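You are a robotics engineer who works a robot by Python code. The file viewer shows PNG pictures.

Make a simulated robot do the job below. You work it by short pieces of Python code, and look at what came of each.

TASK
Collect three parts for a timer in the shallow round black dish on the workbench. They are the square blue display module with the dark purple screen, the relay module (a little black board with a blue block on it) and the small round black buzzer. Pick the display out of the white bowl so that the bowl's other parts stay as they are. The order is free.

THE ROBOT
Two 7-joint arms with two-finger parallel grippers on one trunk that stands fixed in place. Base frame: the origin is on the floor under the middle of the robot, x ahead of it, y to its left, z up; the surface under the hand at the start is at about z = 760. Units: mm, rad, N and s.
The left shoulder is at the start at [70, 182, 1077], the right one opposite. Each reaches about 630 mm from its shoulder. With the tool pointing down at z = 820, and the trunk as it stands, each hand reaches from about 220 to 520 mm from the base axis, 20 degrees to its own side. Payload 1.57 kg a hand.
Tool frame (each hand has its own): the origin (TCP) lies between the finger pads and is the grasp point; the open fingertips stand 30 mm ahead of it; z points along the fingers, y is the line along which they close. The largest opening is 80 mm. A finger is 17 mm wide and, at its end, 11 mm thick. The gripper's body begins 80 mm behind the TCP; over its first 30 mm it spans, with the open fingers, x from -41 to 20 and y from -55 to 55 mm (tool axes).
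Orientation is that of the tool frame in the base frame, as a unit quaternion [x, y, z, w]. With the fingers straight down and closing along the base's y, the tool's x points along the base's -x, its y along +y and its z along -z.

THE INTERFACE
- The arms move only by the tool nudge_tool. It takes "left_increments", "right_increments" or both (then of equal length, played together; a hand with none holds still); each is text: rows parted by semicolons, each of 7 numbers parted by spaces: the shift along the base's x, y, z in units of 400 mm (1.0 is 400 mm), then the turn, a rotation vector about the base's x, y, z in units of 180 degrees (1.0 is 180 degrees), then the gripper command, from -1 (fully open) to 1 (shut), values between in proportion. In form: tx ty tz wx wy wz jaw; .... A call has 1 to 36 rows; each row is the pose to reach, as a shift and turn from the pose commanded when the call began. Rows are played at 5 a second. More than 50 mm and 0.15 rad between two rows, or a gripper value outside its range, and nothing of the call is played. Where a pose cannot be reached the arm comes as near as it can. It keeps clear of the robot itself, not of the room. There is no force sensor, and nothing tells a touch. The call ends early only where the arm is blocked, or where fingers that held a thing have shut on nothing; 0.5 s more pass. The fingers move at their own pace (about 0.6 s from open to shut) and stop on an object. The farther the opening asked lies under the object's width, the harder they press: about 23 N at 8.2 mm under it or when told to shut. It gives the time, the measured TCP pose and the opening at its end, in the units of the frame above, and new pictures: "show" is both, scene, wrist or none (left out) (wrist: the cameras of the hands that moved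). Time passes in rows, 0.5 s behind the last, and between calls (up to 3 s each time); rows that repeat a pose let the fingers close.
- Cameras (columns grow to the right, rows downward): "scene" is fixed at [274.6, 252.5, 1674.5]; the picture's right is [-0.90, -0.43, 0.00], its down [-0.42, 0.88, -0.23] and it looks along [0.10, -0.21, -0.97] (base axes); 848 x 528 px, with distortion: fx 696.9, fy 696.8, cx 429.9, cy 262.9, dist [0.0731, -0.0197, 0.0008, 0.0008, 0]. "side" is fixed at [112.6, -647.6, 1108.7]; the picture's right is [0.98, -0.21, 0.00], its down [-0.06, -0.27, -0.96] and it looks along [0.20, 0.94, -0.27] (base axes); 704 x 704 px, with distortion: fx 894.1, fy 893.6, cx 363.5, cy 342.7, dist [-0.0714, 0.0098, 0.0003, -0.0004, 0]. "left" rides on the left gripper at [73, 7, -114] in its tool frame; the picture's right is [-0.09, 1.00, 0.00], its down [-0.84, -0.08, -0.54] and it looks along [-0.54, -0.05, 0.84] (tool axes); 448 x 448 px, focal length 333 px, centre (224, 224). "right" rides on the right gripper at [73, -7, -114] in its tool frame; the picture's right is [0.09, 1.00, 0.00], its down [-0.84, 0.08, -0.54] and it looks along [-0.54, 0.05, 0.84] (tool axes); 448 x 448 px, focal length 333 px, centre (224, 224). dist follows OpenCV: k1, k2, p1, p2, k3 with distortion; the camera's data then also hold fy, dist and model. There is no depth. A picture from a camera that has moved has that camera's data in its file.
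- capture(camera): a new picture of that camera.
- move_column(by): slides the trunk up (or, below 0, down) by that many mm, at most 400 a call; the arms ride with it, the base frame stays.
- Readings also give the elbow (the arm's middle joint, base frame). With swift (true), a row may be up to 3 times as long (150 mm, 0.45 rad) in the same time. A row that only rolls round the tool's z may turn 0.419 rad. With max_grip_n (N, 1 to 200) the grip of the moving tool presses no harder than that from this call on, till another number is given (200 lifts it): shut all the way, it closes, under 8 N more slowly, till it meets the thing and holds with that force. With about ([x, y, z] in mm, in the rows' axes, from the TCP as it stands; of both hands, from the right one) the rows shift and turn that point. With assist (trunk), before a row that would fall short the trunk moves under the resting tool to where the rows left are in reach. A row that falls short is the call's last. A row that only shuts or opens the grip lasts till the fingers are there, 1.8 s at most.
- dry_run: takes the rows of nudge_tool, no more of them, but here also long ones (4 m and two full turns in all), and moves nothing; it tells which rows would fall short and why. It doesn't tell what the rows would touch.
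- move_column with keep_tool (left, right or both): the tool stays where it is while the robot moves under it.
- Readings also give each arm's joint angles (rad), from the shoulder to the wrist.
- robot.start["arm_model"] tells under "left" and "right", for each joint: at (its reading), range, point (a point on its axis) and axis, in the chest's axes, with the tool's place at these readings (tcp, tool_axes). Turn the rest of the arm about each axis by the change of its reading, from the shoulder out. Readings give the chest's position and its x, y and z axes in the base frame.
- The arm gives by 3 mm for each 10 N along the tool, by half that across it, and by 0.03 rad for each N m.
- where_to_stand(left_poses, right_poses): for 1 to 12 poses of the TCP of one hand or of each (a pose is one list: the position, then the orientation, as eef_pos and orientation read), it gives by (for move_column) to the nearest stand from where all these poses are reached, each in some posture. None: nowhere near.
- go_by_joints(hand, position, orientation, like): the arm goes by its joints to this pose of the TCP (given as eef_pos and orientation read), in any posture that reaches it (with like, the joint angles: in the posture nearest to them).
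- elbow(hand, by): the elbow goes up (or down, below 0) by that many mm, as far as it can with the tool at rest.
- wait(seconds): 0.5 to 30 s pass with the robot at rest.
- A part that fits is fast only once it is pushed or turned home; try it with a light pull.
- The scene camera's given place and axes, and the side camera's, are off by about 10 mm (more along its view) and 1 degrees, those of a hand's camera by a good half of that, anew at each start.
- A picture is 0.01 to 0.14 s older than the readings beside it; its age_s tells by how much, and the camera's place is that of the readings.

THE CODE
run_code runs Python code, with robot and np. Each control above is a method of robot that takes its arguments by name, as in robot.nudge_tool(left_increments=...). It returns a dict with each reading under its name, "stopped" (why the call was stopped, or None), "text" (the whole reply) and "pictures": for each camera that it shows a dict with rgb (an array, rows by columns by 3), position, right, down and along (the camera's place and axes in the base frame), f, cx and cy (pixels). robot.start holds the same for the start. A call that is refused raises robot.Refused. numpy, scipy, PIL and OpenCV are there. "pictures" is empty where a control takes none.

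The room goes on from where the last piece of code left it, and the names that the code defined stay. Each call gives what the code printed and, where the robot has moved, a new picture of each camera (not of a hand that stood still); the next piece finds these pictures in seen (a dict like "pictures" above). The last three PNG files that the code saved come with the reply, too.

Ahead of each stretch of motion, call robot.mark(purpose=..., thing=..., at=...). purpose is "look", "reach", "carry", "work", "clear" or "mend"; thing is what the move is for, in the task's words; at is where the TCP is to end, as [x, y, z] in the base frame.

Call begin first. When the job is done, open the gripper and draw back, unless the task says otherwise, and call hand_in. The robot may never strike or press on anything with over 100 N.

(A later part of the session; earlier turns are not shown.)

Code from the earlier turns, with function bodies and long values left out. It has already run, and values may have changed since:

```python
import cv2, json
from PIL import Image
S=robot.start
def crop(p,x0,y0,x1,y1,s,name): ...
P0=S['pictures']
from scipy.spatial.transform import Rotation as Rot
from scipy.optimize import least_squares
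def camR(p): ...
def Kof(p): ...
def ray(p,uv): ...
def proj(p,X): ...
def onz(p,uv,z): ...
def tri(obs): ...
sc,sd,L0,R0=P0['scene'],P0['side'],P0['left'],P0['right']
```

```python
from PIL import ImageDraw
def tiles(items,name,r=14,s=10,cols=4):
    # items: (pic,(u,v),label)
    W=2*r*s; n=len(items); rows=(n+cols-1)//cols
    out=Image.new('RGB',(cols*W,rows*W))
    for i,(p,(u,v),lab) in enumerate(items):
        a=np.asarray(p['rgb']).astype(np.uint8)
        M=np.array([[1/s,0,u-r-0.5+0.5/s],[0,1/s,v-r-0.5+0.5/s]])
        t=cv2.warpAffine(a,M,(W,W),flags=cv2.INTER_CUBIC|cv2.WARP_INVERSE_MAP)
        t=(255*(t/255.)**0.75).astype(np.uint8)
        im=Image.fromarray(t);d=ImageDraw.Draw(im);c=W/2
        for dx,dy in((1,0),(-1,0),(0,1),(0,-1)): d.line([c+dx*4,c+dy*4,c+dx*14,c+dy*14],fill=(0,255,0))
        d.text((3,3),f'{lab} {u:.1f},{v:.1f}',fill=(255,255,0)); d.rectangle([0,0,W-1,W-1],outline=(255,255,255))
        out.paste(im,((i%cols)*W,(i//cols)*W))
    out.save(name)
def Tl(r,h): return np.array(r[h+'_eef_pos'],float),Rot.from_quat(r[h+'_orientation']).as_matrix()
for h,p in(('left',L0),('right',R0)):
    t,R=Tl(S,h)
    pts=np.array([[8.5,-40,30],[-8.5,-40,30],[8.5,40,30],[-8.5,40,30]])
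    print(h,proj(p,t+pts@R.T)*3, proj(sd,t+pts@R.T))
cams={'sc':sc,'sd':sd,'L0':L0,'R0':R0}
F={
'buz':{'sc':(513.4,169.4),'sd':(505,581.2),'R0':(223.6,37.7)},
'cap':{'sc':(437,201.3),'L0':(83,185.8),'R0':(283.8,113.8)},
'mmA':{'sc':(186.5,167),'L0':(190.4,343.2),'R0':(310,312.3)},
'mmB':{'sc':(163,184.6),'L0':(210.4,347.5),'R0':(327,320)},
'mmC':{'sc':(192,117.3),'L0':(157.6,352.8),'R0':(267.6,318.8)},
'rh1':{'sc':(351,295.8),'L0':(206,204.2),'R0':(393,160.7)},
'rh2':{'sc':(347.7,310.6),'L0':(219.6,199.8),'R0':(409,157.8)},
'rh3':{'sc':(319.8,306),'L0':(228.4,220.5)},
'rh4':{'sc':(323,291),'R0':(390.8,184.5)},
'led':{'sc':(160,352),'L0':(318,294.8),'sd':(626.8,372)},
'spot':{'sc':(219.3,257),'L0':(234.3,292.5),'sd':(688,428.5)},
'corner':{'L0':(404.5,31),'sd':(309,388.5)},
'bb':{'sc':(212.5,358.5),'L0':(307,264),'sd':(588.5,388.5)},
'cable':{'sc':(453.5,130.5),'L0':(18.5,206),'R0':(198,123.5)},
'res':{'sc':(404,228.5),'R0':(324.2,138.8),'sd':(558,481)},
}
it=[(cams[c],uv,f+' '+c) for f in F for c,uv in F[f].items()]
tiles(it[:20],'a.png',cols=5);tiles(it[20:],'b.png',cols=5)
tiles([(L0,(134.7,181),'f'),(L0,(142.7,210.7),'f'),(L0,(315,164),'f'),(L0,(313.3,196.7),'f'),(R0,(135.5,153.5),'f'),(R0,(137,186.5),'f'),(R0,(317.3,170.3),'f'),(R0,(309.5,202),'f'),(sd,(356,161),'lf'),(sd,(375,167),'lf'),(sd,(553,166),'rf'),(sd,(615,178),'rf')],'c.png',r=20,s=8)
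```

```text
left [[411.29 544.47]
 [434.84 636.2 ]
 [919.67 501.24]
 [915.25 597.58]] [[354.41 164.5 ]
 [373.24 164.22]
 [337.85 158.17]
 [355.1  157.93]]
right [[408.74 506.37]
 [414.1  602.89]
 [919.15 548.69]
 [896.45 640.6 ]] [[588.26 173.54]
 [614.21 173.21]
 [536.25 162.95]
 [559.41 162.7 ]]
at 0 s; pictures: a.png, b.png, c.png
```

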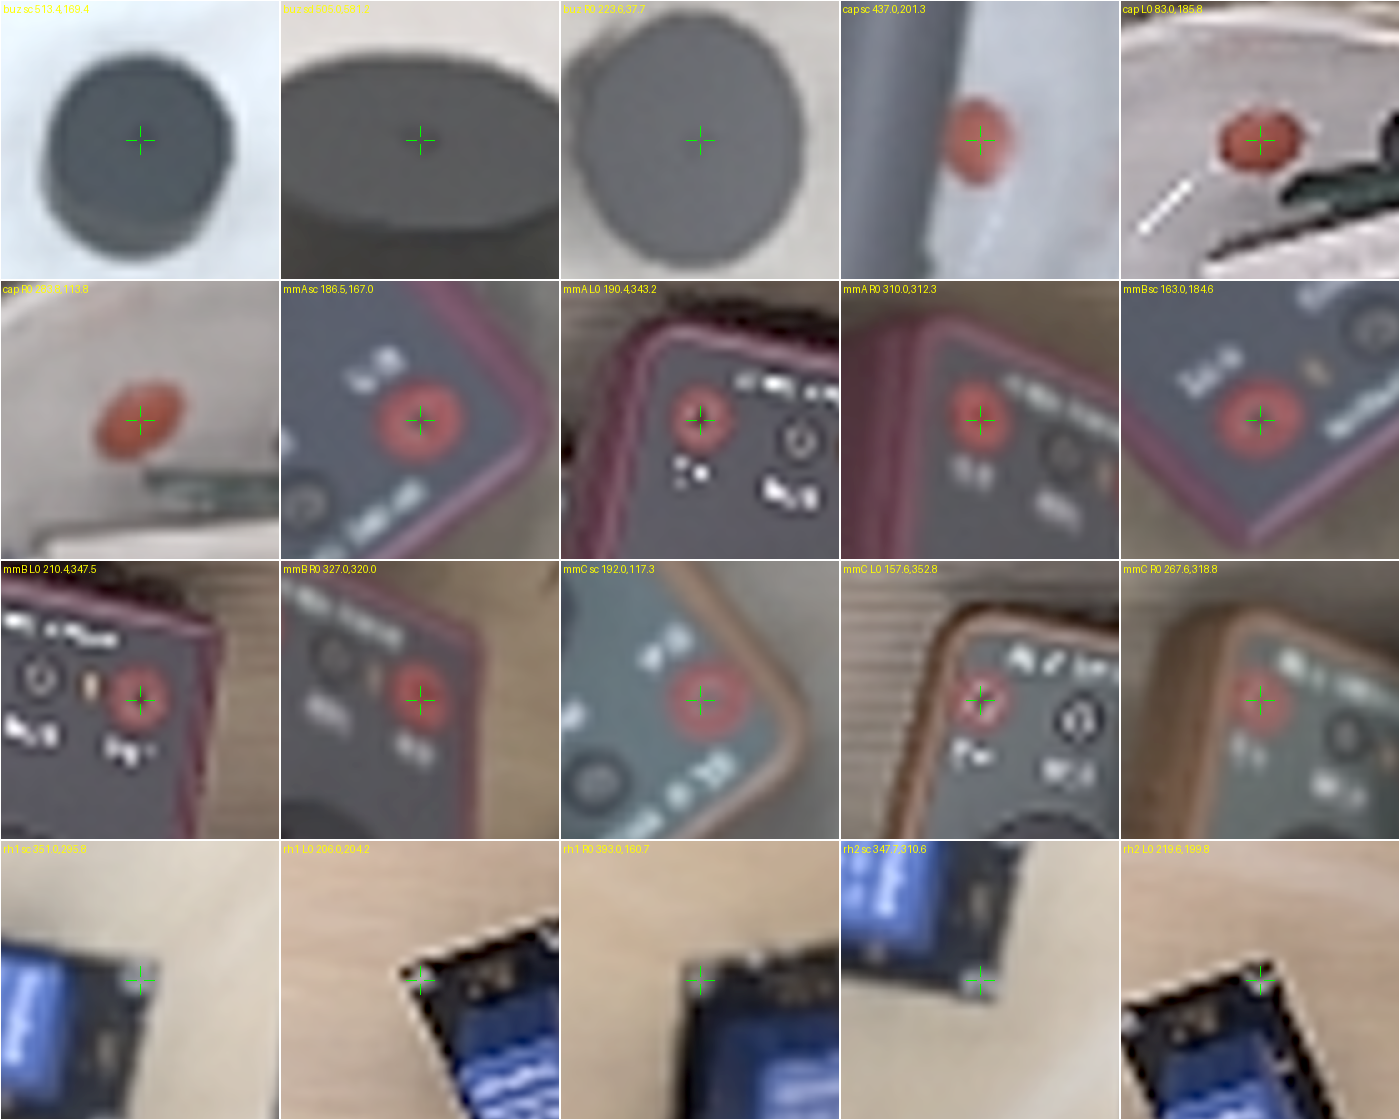

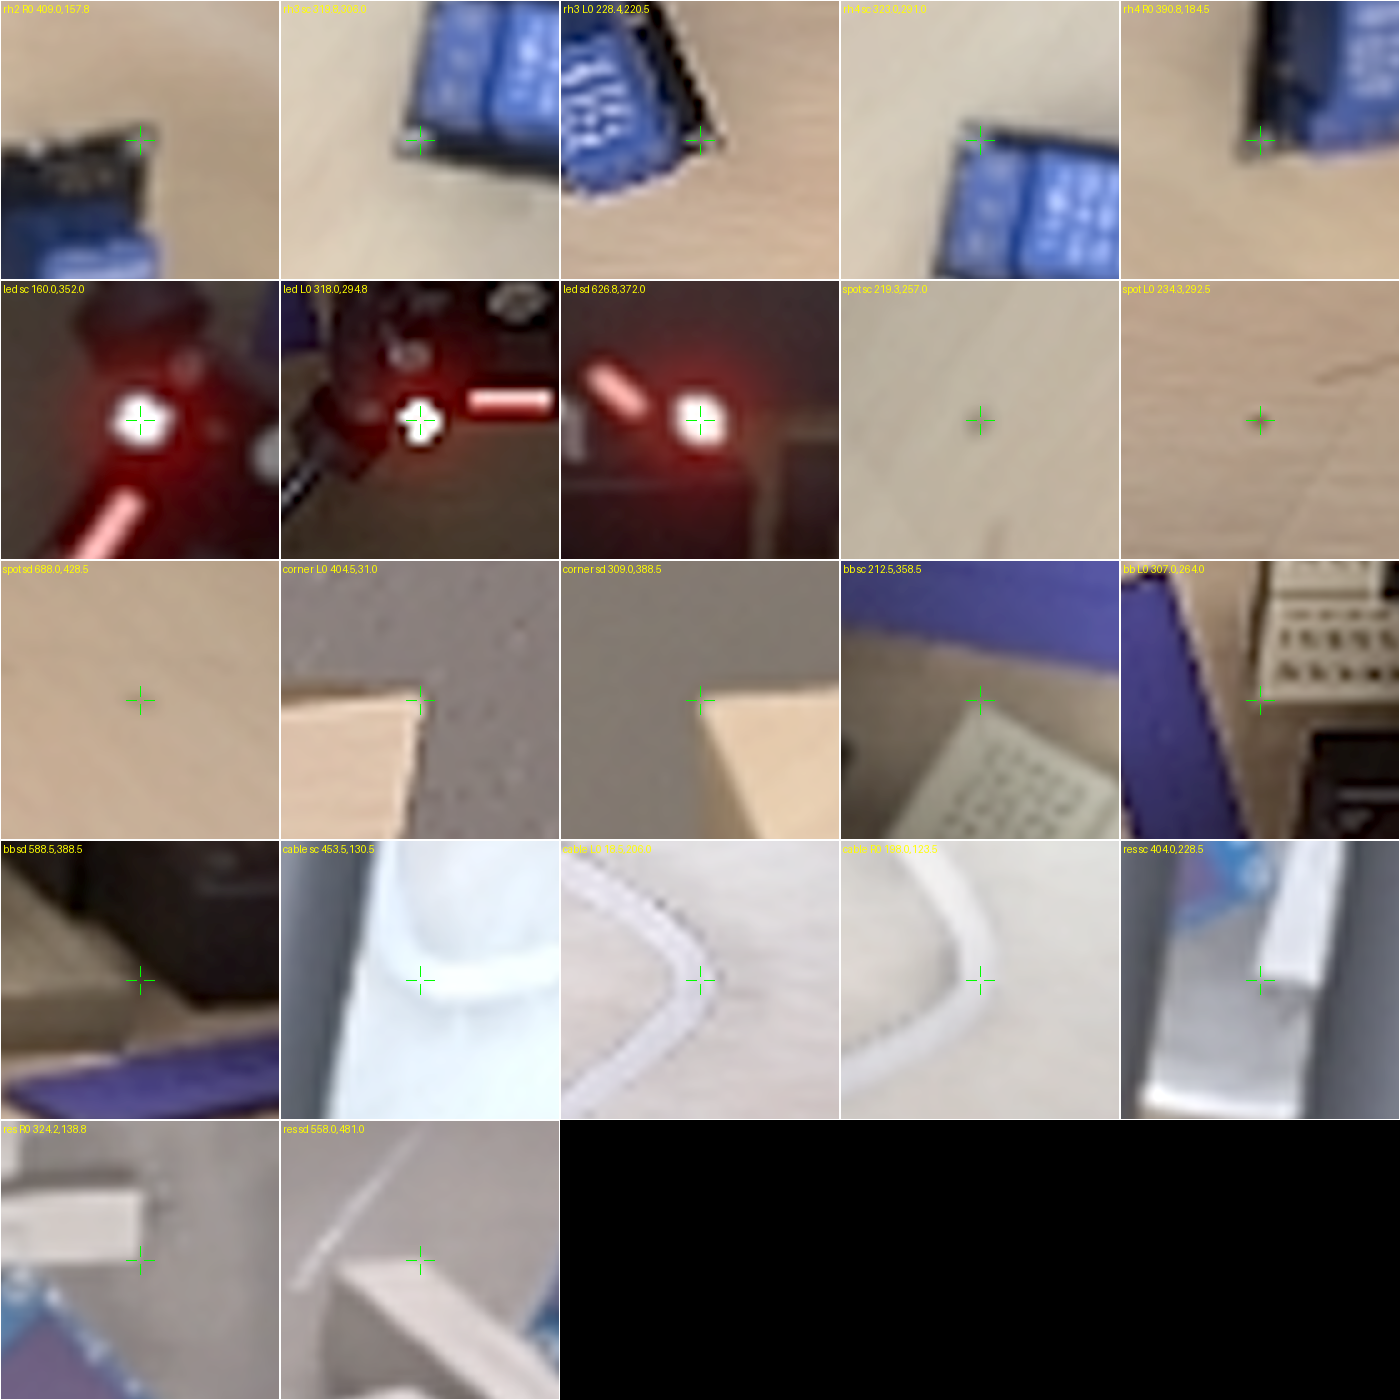

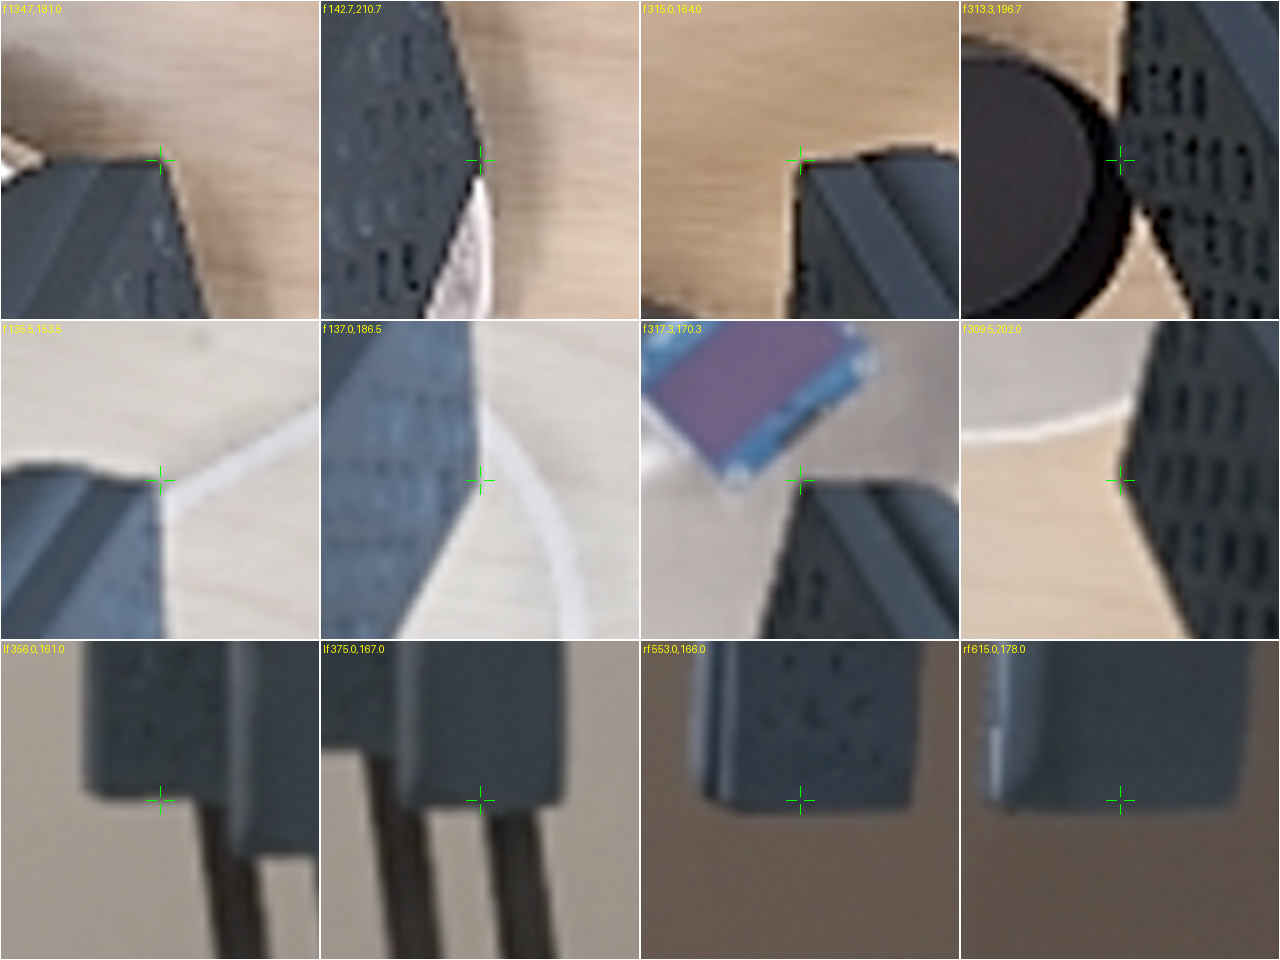

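```python
F['bb']['sd']=(587.5,390); F['corner']['L0']=(404.6,30.7); del F['cable']; F['res']['sd']=(558.3,481)
F['cap']['sc']=(436.8,201.3)
F['d1']={'R0':(230+574/7,80+432/7),'sd':(460+446/4,370+483/4),'sc':(403.6,218)}
F['d2']={'R0':(230+463/7,80+534/7),'sd':(460+568/4,370+503/4)}
F['d3']={'R0':(230+556/7,80+627/7),'sd':(460+596/4,370+440/4),'sc':(260+409/3.5,130+277/3.5)}
F['d4']={'R0':(230+669/7,80+528/7),'sd':(460+470/4,370+420/4)}
views={'sc':('scene',sc,None),'sd':('side',sd,None),'L0':('left',L0,Tl(S,'left')),'R0':('right',R0,Tl(S,'right'))}
CN=['scene','side','left','right']
def corr(p,c):
    q=dict(p);R=camR(p);R2=R@Rot.from_rotvec(c[3:6]).as_matrix()
    q['position']=np.array(p['position'])+R@c[:3];q['right'],q['down'],q['along']=R2.T;return q
FING={'L0':[(134.9,180.6),(142.9,211.5),(315,164),(313,197)],'R0':[(135.5,153.5),(137,186.5),(317.3,170.3),(309.5,202)]}
def bundle(F,views,verbose=True,flat=('spot','corner'),extra=None):
    names=list(F); X0=[tri([(views[v][1],uv) for v,uv in F[n].items()])[0] for n in names]
    hv=[v for v in views if views[v][2] is not None]
    def un(x):
        C={c:x[6*i:6*i+6] for i,c in enumerate(CN)};g,w,tz,zt=x[24:28]
        D={v:x[28+6*i:34+6*i] for i,v in enumerate(hv)}
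        X=x[28+6*len(hv):].reshape(-1,3)
        V={v:corr(views[v][1],C[views[v][0]]+D.get(v,0)) for v in views}
        return C,(g,w,tz,zt),D,dict(zip(names,X)),V
    def res(x):
        C,(g,w,tz,zt),D,X,V=un(x);r=[]
        for v in views:
            ns=[n for n in names if v in F[n]]
            if ns: r+=list(((proj(V[v],[X[n] for n in ns])-np.array([F[n][v] for n in ns]))/0.45).ravel())
        for c in CN:
            s=(7,0.012) if c in('scene','side') else (4,0.007)
            r+=list(C[c][:3]/s[0]/np.array([1,1,1.5]))+list(C[c][3:]/s[1])
        for v in hv: r+=list(D[v][:3]/0.4)+list(D[v][3:]/0.0015)
        pts=np.array([[w,-g,tz],[-w,-g,tz],[w,g,tz],[-w,g,tz]])
        for v in FING:
            t,R=views[v][2]; r+=list(((proj(corr(views[v][1],C[views[v][0]]),t+pts@R.T)-FING[v])/0.7).ravel())
        for v,uvs in(('L0',[(375.3,168),(356.3,161)]),('R0',[(614.3,179),(555.2,167.3)])):
            t,R=views[v][2]; r+=list(((proj(V['sd'],t+np.array([[0,-g-5,tz],[0,g,tz]])@R.T)-uvs)/1.0).ravel())
        r+=[(g-41)/2,(w-8.5)/1,(tz-30)/1]+[(X[n][2]-zt)/0.3 for n in flat]
        if extra: r+=list(extra(X,zt))
        return np.array(r)
    x0=np.r_[np.zeros(24),41,8.5,30,760,np.zeros(6*len(hv)),np.ravel(X0)]
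    s=least_squares(res,x0,x_scale='jac',loss='soft_l1',f_scale=2)
    C,par,D,X,V=un(s.x)
    sig=np.sqrt(np.diag(np.linalg.inv(s.jac.T@s.jac)))
    if verbose:
        print('cost',s.cost,'g,w,tz,zt',np.array(par),sig[24:28])
        for c in CN: print(c,C[c][:3],np.degrees(C[c][3:]))
        for i,n in enumerate(names): print(n,X[n],sig[28+6*len(hv)+3*i:][:3],{v:float(np.round(np.linalg.norm(proj(V[v],X[n])[0]-F[n][v]),1)) for v in F[n]})
    return C,par,X,V
C,par,X,V=bundle(F,views)
```

```text
cost 14.699212142453195 g,w,tz,zt [ 41.2    8.29  29.98 758.36] [0.38 0.15 0.97 2.36]
scene [ 3.06 -1.28 -3.75] [ 0.27 -0.17  0.74]
side [-0.92 -1.88 -6.2 ] [-0.01 -0.56 -0.06]
left [-1.86 -1.54  4.84] [-0.67  0.15  0.24]
right [-1.73  6.98  6.38] [ 0.5  -0.17 -0.5 ]
buz [ 322.04 -117.25  772.81] [1.03 1.26 1.98] {'sc': 0.4, 'sd': 0.1, 'R0': 0.2}
cap [399.3  -32.58 768.45] [1.17 1.26 2.39] {'sc': 0.2, 'L0': 0.1, 'R0': 0.1}
mmA [721.68  72.64 793.24] [2.65 1.62 2.94] {'sc': 0.1, 'L0': 0.1, 'R0': 0.2}
mmB [737.8  107.53 792.84] [2.78 1.67 3.  ] {'sc': 0.2, 'L0': 0.1, 'R0': 0.4}
mmC [754.27   4.07 785.68] [2.91 1.71 3.16] {'sc': 0.2, 'L0': 0.4, 'R0': 0.1}
rh1 [449.46 133.55 759.47] [1.38 1.4  2.49] {'sc': 0.4, 'L0': 0.3, 'R0': 0.1}
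rh2 [443.7  153.89 759.95] [1.39 1.43 2.5 ] {'sc': 0.3, 'L0': 0.1, 'R0': 0.4}
rh3 [480.56 163.82 760.39] [1.83 1.49 3.35] {'sc': 0.1, 'L0': 0.1}
rh4 [485.99 143.91 759.07] [1.56 1.53 2.75] {'sc': 0.2, 'R0': 0.2}
led [633.93 303.87 778.24] [2.34 2.05 2.58] {'sc': 0.1, 'L0': 0.1, 'sd': 0.1}
spot [635.02 160.84 758.35] [2.14 1.65 2.37] {'sc': 0.2, 'L0': 0.3, 'sd': 0.0}
corner [250.24 379.5  758.37] [1.18 2.31 2.34] {'L0': 0.1, 'sd': 0.1}
bb [573.46 284.35 765.88] [2.03 1.94 2.5 ] {'sc': 0.4, 'L0': 0.4, 'sd': 0.2}
res [422.71  23.6  778.44] [1.13 1.26 1.96] {'sc': 0.6, 'R0': 0.3, 'sd': 0.2}
d1 [429.52   9.77 774.72] [1.14 1.25 1.97] {'R0': 0.1, 'sd': 0.1, 'sc': 0.1}
d2 [450.74  -6.64 775.4 ] [1.24 1.38 2.03] {'R0': 0.2, 'sd': 0.1}
d3 [467.03  14.5  779.05] [1.24 1.28 1.98] {'R0': 0.3, 'sd': 0.3, 'sc': 0.2}
d4 [444.63  31.04 778.89] [1.23 1.43 2.03] {'R0': 0.1, 'sd': 0.1}
at 0 s; pictures: none, as the robot has not moved
```

```python
def circ(c,r,n=200):
    a=np.linspace(0,2*np.pi,n);return np.c_[c[0]+r*np.cos(a),c[1]+r*np.sin(a),np.full(n,c[2])]
def fitcirc(obs,x0):
    def res(x):
        r=[]
        for p,uvs in obs:
            pr=proj(p,circ(x[:3],x[3],2000))
            for uv in uvs: r.append(cv2.pointPolygonTest(pr.astype(np.float32),(float(uv[0]),float(uv[1])),True))
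        return r
    s=least_squares(res,x0,diff_step=1e-4);return s.x,np.round(s.fun,1)
A=np.array
dish=fitcirc([(V['sc'],A([260,130])+A([(58,868),(244,866),(151,774),(150,961)])/3.5),(V['sd'],A([460,370])+A([(47,112),(288,121),(165,77),(170,160)])/4),(V['L0'],A([190,170])+A([(545,250),(690,378),(820,325),(600,350)])/7)],[455,259,772,34]);print('dish',dish)
bowl=fitcirc([(V['sc'],A([260,130])+A([(339,225),(692,225),(535,58),(500,395)])/3.5),(V['sd'],A([460,370])+A([(203,412),(860,468),(470,299),(600,573)])/4),(V['R0'],A([230,80])+A([(74,510),(835,400),(500,90),(410,824)])/7)],[440,-20,800,65]);print('bowl',bowl)
bz=fitcirc([(V['sd'],A([460,370])+A([(107,843),(252,848),(180,809),(180,881)])/4),(V['R0'],A([(234.1,37.7),(223,24.8),(223,50.6)]))],[322,-117,773,13]);print('buz',bz)
def plane(p,a,b):
    o,v=ray(p,a);_,w=ray(p,b);n=np.cross(v,w);n/=np.linalg.norm(n);return n,n@o
for (a,b),(c,d) in [(((386.5,340),(364,170)),((383,130.5),(448,163))),(((399,340),(379,170)),((382,145),(448,184)))]:
    n1,d1=plane(V['sd'],a,b);n2,d2=plane(V['L0'],c,d)
    for z in(810,1000,1200,1300,1400):
        q=np.linalg.solve([n1,n2,[0,0,1]],[d1,d2,z]);print(q,proj(V['sc'],q))
for z in(1200,1250,1300,1350,1400,1450):
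    print(z,onz(V['sc'],(342,515),z),onz(V['sc'],(368,522),z),onz(V['sc'],(405,88),z),onz(V['sc'],(440,102),z))
print('panel',tri([(V['sc'],(266,458)),(V['sd'],(473,380))]),tri([(V['sc'],(171,470)),(V['sd'],(478,115))]))
```

```text
dish (array([454.27, 256.53, 772.05,  33.87]), array([-0.4,  0.2,  0.1, -0. , -0.1, -0.3, -0.7, -0.3, -0.1,  0.2,  1. ,  0.2]))
bowl (array([434.56, -16.33, 799.5 ,  67.6 ]), array([-0. ,  0.8, -0.1, -0.2, -0.1,  0.2, -0.8, -0.5, -0.3,  0.5, -0.2,  0.2]))
buz (array([ 321.98, -117.46,  772.95,   12.74]), array([-0.6,  0. ,  0.2,  0.3,  0.4,  0.4, -0.3]))
[342.46 349.49 810.  ] [[344.95 487.89]]
[ 314.31  336.11 1000.  ] [[353.31 502.71]]
[ 284.68  322.02 1200.  ] [[369.52 531.53]]
[ 269.86  314.97 1300.  ] [[384.36 557.98]]
[ 255.05  307.93 1400.  ] [[410.56 604.88]]
[357.14 347.39 810.  ] [[334.68 480.67]]
[ 332.26  341.51 1000.  ] [[333.17 499.69]]
[ 306.07  335.32 1200.  ] [[330.19 536.87]]
[ 292.98  332.22 1300.  ] [[327.43 571.2 ]]
[ 279.88  329.13 1400.  ] [[322.46 632.56]]
1200 [ 305.12  320.62 1200.  ] [ 288.07  317.36 1200.  ] [ 398.17   30.63 1200.  ] [ 369.55   29.97 1200.  ]
1250 [ 301.66  313.33 1250.  ] [ 286.39  310.41 1250.  ] [ 384.99   53.65 1250.  ] [ 359.35   53.05 1250.  ]
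1300 [ 298.2   306.03 1300.  ] [ 284.71  303.46 1300.  ] [ 371.8    76.66 1300.  ] [ 349.16   76.14 1300.  ]
1350 [ 294.74  298.74 1350.  ] [ 283.04  296.51 1350.  ] [ 358.62   99.67 1350.  ] [ 338.97   99.22 1350.  ]
1400 [ 291.28  291.45 1400.  ] [ 281.36  289.56 1400.  ] [ 345.43  122.69 1400.  ] [ 328.77  122.3  1400.  ]
1450 [ 287.82  284.16 1450.  ] [ 279.68  282.61 1450.  ] [ 332.25  145.7  1450.  ] [ 318.58  145.38 1450.  ]
panel (array([454.28, 364.4 , 760.42]), [array([-0.9, -0.8]), array([-1.1,  0.1])]) (array([ 452.9 ,  364.43, 1084.65]), [array([1.1, 1. ]), array([ 1. , -0.2])])
at 0 s; pictures: none, as the robot has not moved
```

```python
def ortho(p,c,half,s,z=None,polys=(),n=None,gam=0.8,grid=10):
    # top view: picture up = +x, left = +y ; plane through c (normal n)
    N=int(2*half*s); jj,ii=np.meshgrid(np.arange(N),np.arange(N))
    x=c[0]+half-(ii+.5)/s; y=c[1]+half-(jj+.5)/s
    zz=np.full_like(x,c[2]) if n is None else c[2]-((x-c[0])*n[0]+(y-c[1])*n[1])/n[2]
    uv=proj(p,np.c_[x.ravel(),y.ravel(),zz.ravel()]).reshape(N,N,2).astype(np.float32)-0.5
    t=cv2.remap(np.asarray(p['rgb']).astype(np.uint8),uv[...,0],uv[...,1],cv2.INTER_CUBIC)
    im=Image.fromarray((255*(t/255.)**gam).astype(np.uint8));d=ImageDraw.Draw(im)
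    f=lambda q:((c[1]+half-q[1])*s,(c[0]+half-q[0])*s)
    for gx in range(int((c[0]-half)//grid+1)*grid,int(c[0]+half),grid):
        d.text((0,f((gx,0))[1]-5),str(gx),fill=(255,255,0))
        for gy in range(int((c[1]-half)//grid+1)*grid,int(c[1]+half),grid):
            u,v=f((gx,gy));d.ellipse([u-1,v-1,u+1,v+1],fill=(255,255,0));d.text((u-8,0),str(gy),fill=(255,255,0))
    for pl,col in polys: d.line([f(q) for q in list(pl)+[pl[0]]],fill=col)
    return im
RD=np.diag([-1.,1,-1])
def Ry(yaw): return Rot.from_euler('z',yaw,degrees=True).as_matrix()@RD
def feet(t,R,w,col,tz=30):
    return [(t+A([[8.5,s*w/2,tz],[8.5,s*(w/2+11),tz],[-8.5,s*(w/2+11),tz],[-8.5,s*w/2,tz]])@R.T,col) for s in(1,-1)]
Dp=A([X[k] for k in('d1','d2','d3','d4')]);dc=Dp.mean(0)
ortho(V['R0'],[440,-5,776],65,8,polys=feet(dc,Ry(53),38,(255,0,0))+feet(dc,Ry(-37),38,(0,255,0))).save('a.png')
crop(sd,535,460,645,520,11,'b.png')
def rowstr(t0,R0_,poses):
    out=[]
    for t,R,j in poses:
        w=Rot.from_matrix(R@R0_.T).as_rotvec()/np.pi
        out.append(' '.join('%.5f'%v for v in list((A(t)-t0)/400)+list(w)+[j]))
    return '; '.join(out)
tL,RL=Tl(S,'left')
for name,t,yaw in[('disp53',[448,12,803],53),('disp-37',[448,12,803],-37),('dish',[454,256,795],15),('relay',[465,149,797],15),('buz',[322,-117,795],0),('buz',[322,-117,795],-45)]:
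    r=robot.dry_run(left_increments=rowstr(tL,RL,[([300,150,970],Ry(0),0),(A(t)+[0,0,80],Ry(yaw),0),(t,Ry(yaw),0)]))
    print(name,{k:v for k,v in r.items() if k!='pictures'})
```

```text
disp53 {'stopped': None, 'text': 'left hand would fall short: row 2, 3 (row 2: joint 1, 2 at its end (1 is at the shoulder); short by 145.0 mm and 0.593 rad; another posture of the arm reaches the last pose; with assist the robot looks for a place from which the rows are in reach)', 'left hand would fall short': 'row 2, 3 (row 2: joint 1, 2 at its end (1 is at the shoulder); short by 145.0 mm and 0.593 rad; another posture of the arm reaches the last pose; with assist the robot looks for a place from which the rows are in reach)'}
disp-37 {'stopped': None, 'text': 'left hand would fall short: row 2, 3 (row 2: joint 1, 2 at its end (1 is at the shoulder); short by 144.0 mm and 0.419 rad; another posture of the arm reaches the last pose; with assist the robot looks for a place from which the rows are in reach)', 'left hand would fall short': 'row 2, 3 (row 2: joint 1, 2 at its end (1 is at the shoulder); short by 144.0 mm and 0.419 rad; another posture of the arm reaches the last pose; with assist the robot looks for a place from which the rows are in reach)'}
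dish {'stopped': None, 'text': 'left hand would fall short: row 2, 3 (row 2: joint 1, 2 at its end (1 is at the shoulder); short by 8.0 mm and 0.017 rad; another posture of the arm reaches the last pose; with assist the robot looks for a place from which the rows are in reach)', 'left hand would fall short': 'row 2, 3 (row 2: joint 1, 2 at its end (1 is at the shoulder); short by 8.0 mm and 0.017 rad; another posture of the arm reaches the last pose; with assist the robot looks for a place from which the rows are in reach)'}
relay {'stopped': None, 'text': 'left hand would fall short: row 2, 3 (row 2: joint 1, 2 at its end (1 is at the shoulder); short by 67.0 mm and 0.105 rad; another posture of the arm reaches the last pose; with assist the robot looks for a place from which the rows are in reach)', 'left hand would fall short': 'row 2, 3 (row 2: joint 1, 2 at its end (1 is at the shoulder); short by 67.0 mm and 0.105 rad; another posture of the arm reaches the last pose; with assist the robot looks for a place from which the rows are in reach)'}
buz {'stopped': None, 'text': 'left hand would fall short: row 2, 3 (row 2: joint 1, 2 at its end (1 is at the shoulder); short by 214.0 mm and 0.0 rad; another posture of the arm reaches the last pose; with assist the robot looks for a place from which the rows are in reach)', 'left hand would fall short': 'row 2, 3 (row 2: joint 1, 2 at its end (1 is at the shoulder); short by 214.0 mm and 0.0 rad; another posture of the arm reaches the last pose; with assist the robot looks for a place from which the rows are in reach)'}
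buz {'stopped': None, 'text': 'left hand would fall short: row 2, 3 (row 2: joint 1, 2 at its end (1 is at the shoulder); short by 214.0 mm and 0.593 rad; another posture of the arm reaches the last pose; with assist the robot looks for a place from which the rows are in reach)', 'left hand would fall short': 'row 2, 3 (row 2: joint 1, 2 at its end (1 is at the shoulder); short by 214.0 mm and 0.593 rad; another posture of the arm reaches the last pose; with assist the robot looks for a place from which the rows are in reach)'}
at 0 s; pictures: scene, side, a.png, b.png
```

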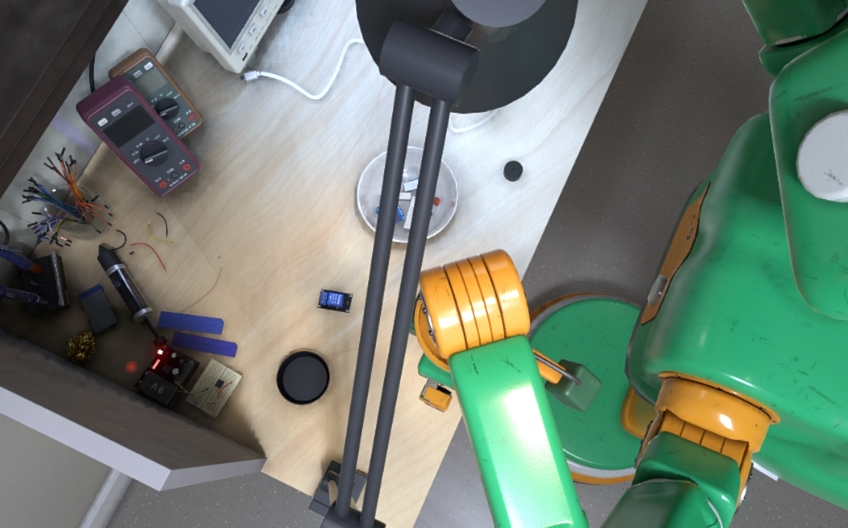

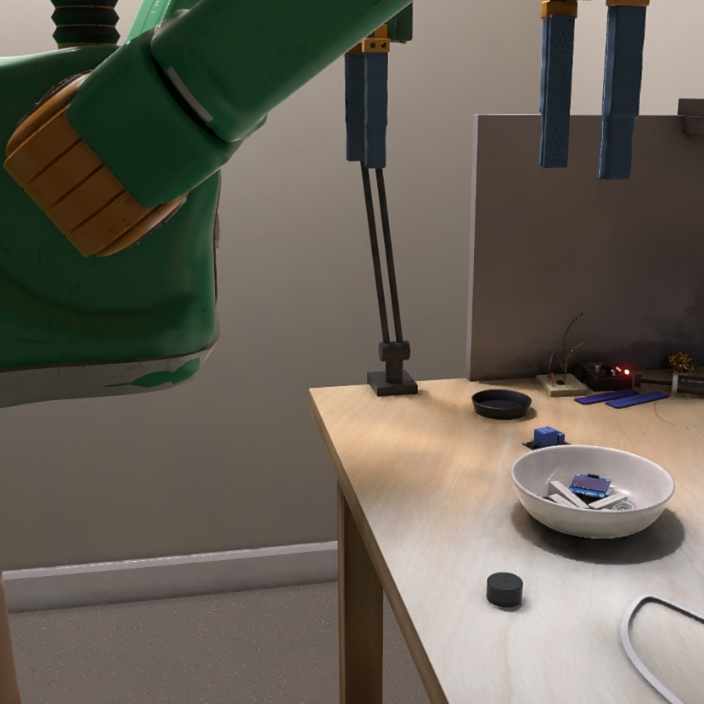

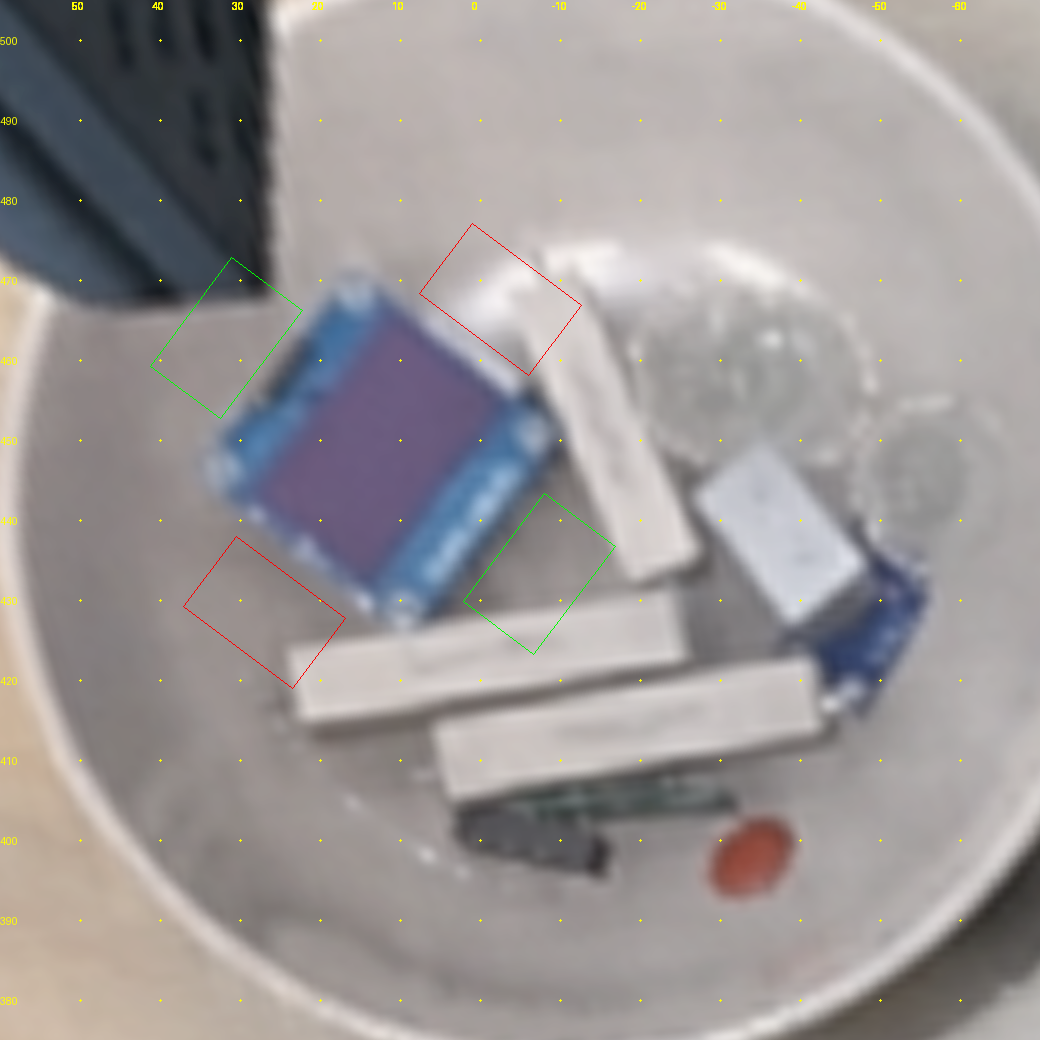

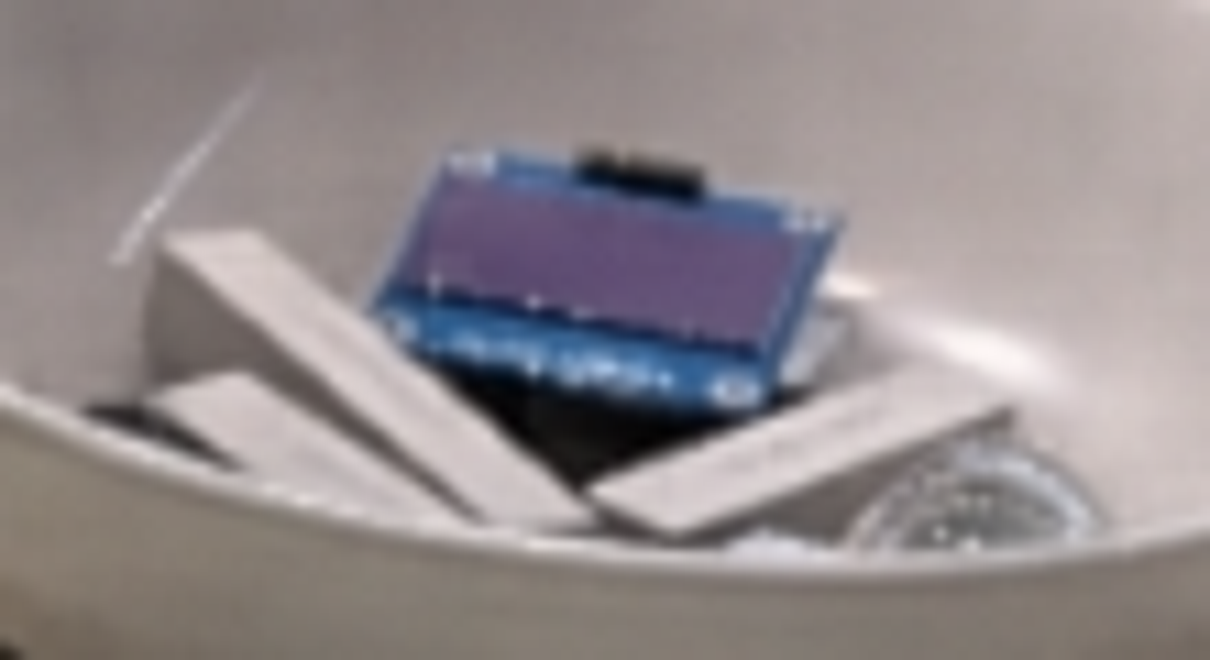

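```python
AM=S['arm_model'];CP=A(S['chest position']);CA=A(S['chest axes']).T
def rv(a,t):
    K=A([[0,-a[2],a[1]],[a[2],0,-a[0]],[-a[1],a[0],0]]);return np.eye(3)+np.sin(t)*K+(1-np.cos(t))*K@K
MM={h:{k:A(v,float) for k,v in AM[h].items()} for h in AM}
for h in MM: MM[h]['axis']/=np.linalg.norm(MM[h]['axis'],axis=1)[:,None]
def fk(q,h='left',dz=0):
    m=MM[h];R=CA.copy();t=CP+[0,0,dz];P=[];Ax=[]
    for i in range(7):
        P.append(R@m['point'][i]+t);Ax.append(R@m['axis'][i])
        Ri=rv(m['axis'][i],q[i]-m['at'][i]);t=t+R@(m['point'][i]-Ri@m['point'][i]);R=R@Ri
    return R@m['tcp']+t,R@m['tool_axes'].T,A(P),A(Ax)
qL=A(S['left_joint angles']);print(fk(qL)[:3])
LO,HI=MM['left']['range'].T
def ik(t,R,q0,h='left',dz=0,w=0.3,j3=None):
    def f(q):
        a,B,_,_=fk(q,h,dz);r=np.r_[a-t,200*Rot.from_matrix(B@R.T).as_rotvec(),w*(q-q0)]
        return r if j3 is None else np.r_[r,100*(q[2]-j3)]
    s=least_squares(f,np.clip(q0,LO+.02,HI-.02),bounds=(LO+.01,HI-.01));return s.x,np.linalg.norm(s.fun[:6])
for name,t,yaw in[('disp',[448,12,803],53),('disp',[448,12,803],-37),('dish',[454,256,795],15),('relay',[465,149,797],15),('buz',[322,-117,795],0)]:
    for q0 in([1.6,0.2,-1.5,0.8,1.5,-1.5,0],[1.6,0.2,-1.5,0.8,-1.5,1.5,2.5]):
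        for j3 in(-1.2,-1.8,-2.4):
            q,e=ik(A(t,float),Ry(yaw),A(q0),j3=j3);print(name,yaw,q,round(e,1),fk(q)[2][3])
crop(sd,330,140,450,410,5,'a.png');crop(L0,340,90,448,200,10,'b.png');crop(sc,290,440,410,528,10,'c.png')
```

```text
(array([ 275.46,  175.75, 1075.32]), array([[-1., -0.,  0.],
       [-0.,  1., -0.],
       [-0., -0., -1.]]), array([[  69.  ,  130.6 , 1076.28],
       [  68.9 ,  182.8 , 1076.25],
       [  83.83,  226.53, 1122.78],
       [ 134.75,  315.01, 1238.78],
       [ 185.69,  278.11, 1265.41],
       [ 275.08,  176.09, 1285.32],
       [ 275.14,  176.  , 1230.32]]))
disp 53 [ 1.33 -0.24 -1.2   0.41  1.09 -1.52  1.54] 0.0 [ 272.42  111.32 1034.29]
disp 53 [ 1.45 -0.23 -1.8   0.41  1.71 -1.39  1.56] 0.0 [ 274.94  112.2  1046.99]
disp 53 [ 1.56 -0.29 -2.4   0.41  2.35 -1.27  1.5 ] 0.0 [ 273.95  105.83 1058.22]
disp 53 [ 1.06  0.04 -1.23  0.04 -1.    0.98  2.99] 216.1 [263.96 170.04 975.86]
disp 53 [ 1.08  0.04 -1.86  0.04 -0.38  0.97  2.99] 214.7 [258.95 169.29 966.77]
disp 53 [ 1.56 -0.29 -2.4   0.41  2.35 -1.27  1.5 ] 0.0 [ 273.98  105.89 1058.29]
disp -37 [ 1.33 -0.24 -1.2   0.41  1.09 -1.52 -0.03] 0.0 [ 272.42  111.29 1034.3 ]
disp -37 [ 1.45 -0.23 -1.8   0.41  1.71 -1.39 -0.01] 0.0 [ 274.93  112.18 1046.99]
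disp -37 [ 1.56 -0.29 -2.4   0.41  2.35 -1.27 -0.07] 0.0 [ 273.94  105.81 1058.2 ]
disp -37 [ 1.39 -0.39 -1.2   0.06 -2.02  1.43  2.95] 0.6 [ 261.45   80.16 1050.2 ]
disp -37 [ 1.41 -0.39 -1.8   0.06 -1.41  1.42  2.95] 0.5 [ 259.43   79.25 1040.7 ]
disp -37 [ 1.44 -0.39 -2.4   0.08 -0.8   1.39  2.95] 0.8 [ 261.23   85.38 1033.76]
dish 15 [ 1.23  0.59 -1.2   0.89  1.24 -1.53  0.52] 0.0 [ 254.1   286.88 1020.09]
dish 15 [ 1.48  0.6  -1.8   0.89  1.69 -1.31  0.54] 0.0 [ 260.09  288.93 1054.56]
dish 15 [ 1.7   0.49 -2.4   0.89  2.2  -1.09  0.45] 0.0 [ 269.07  272.91 1086.58]
dish 15 [ 1.37  0.29 -1.2   0.04 -1.8   1.45  2.99] 41.0 [ 281.81  225.3  1042.22]
dish 15 [ 1.39  0.29 -1.81  0.04 -1.19  1.44  2.99] 40.8 [ 280.02  224.63 1031.83]
dish 15 [ 1.4   0.28 -2.41  0.04 -0.59  1.43  2.99] 39.6 [ 277.07  229.21 1023.28]
relay 15 [ 1.26  0.28 -1.2   0.82  1.16 -1.56  0.74] 0.0 [ 276.73  223.71 1017.72]
relay 15 [ 1.48  0.3  -1.8   0.82  1.69 -1.33  0.78] 0.0 [ 283.07  226.13 1052.74]
relay 15 [ 1.68  0.18 -2.4   0.82  2.27 -1.11  0.67] 0.0 [ 287.07  207.98 1084.48]
relay 15 [ 1.36  0.11 -1.2   0.04 -1.72  1.42  2.99] 80.5 [ 285.49  187.02 1039.3 ]
relay 15 [ 1.38  0.12 -1.81  0.04 -1.1   1.41  2.99] 80.1 [ 283.43  186.41 1028.72]
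relay 15 [ 1.39  0.11 -2.42  0.04 -0.49  1.4   2.99] 78.7 [ 281.18  191.33 1020.06]
buz 0 [ 1.05 -0.39 -1.22  1.02  0.87 -1.71  1.26] 7.6 [241.24  80.01 986.74]
buz 0 [ 1.44 -0.39 -1.79  0.98  1.57 -1.34  1.38] 4.9 [ 260.49   79.21 1047.03]
buz 0 [ 1.78 -0.39 -2.23  1.18  2.12 -0.92  1.33] 22.6 [ 262.83   82.99 1103.17]
buz 0 [ 1.2  -0.39 -1.21  0.04 -1.56  1.33  2.99] 158.5 [ 252.77   80.09 1013.57]
buz 0 [ 1.22 -0.39 -1.82  0.04 -0.95  1.32  2.99] 157.9 [ 248.7    79.35 1003.77]
buz 0 [ 1.78 -0.39 -2.23  1.18  2.12 -0.92  1.33] 22.6 [ 262.83   82.99 1103.16]
at 0 s; pictures: a.png, b.png, c.png
```

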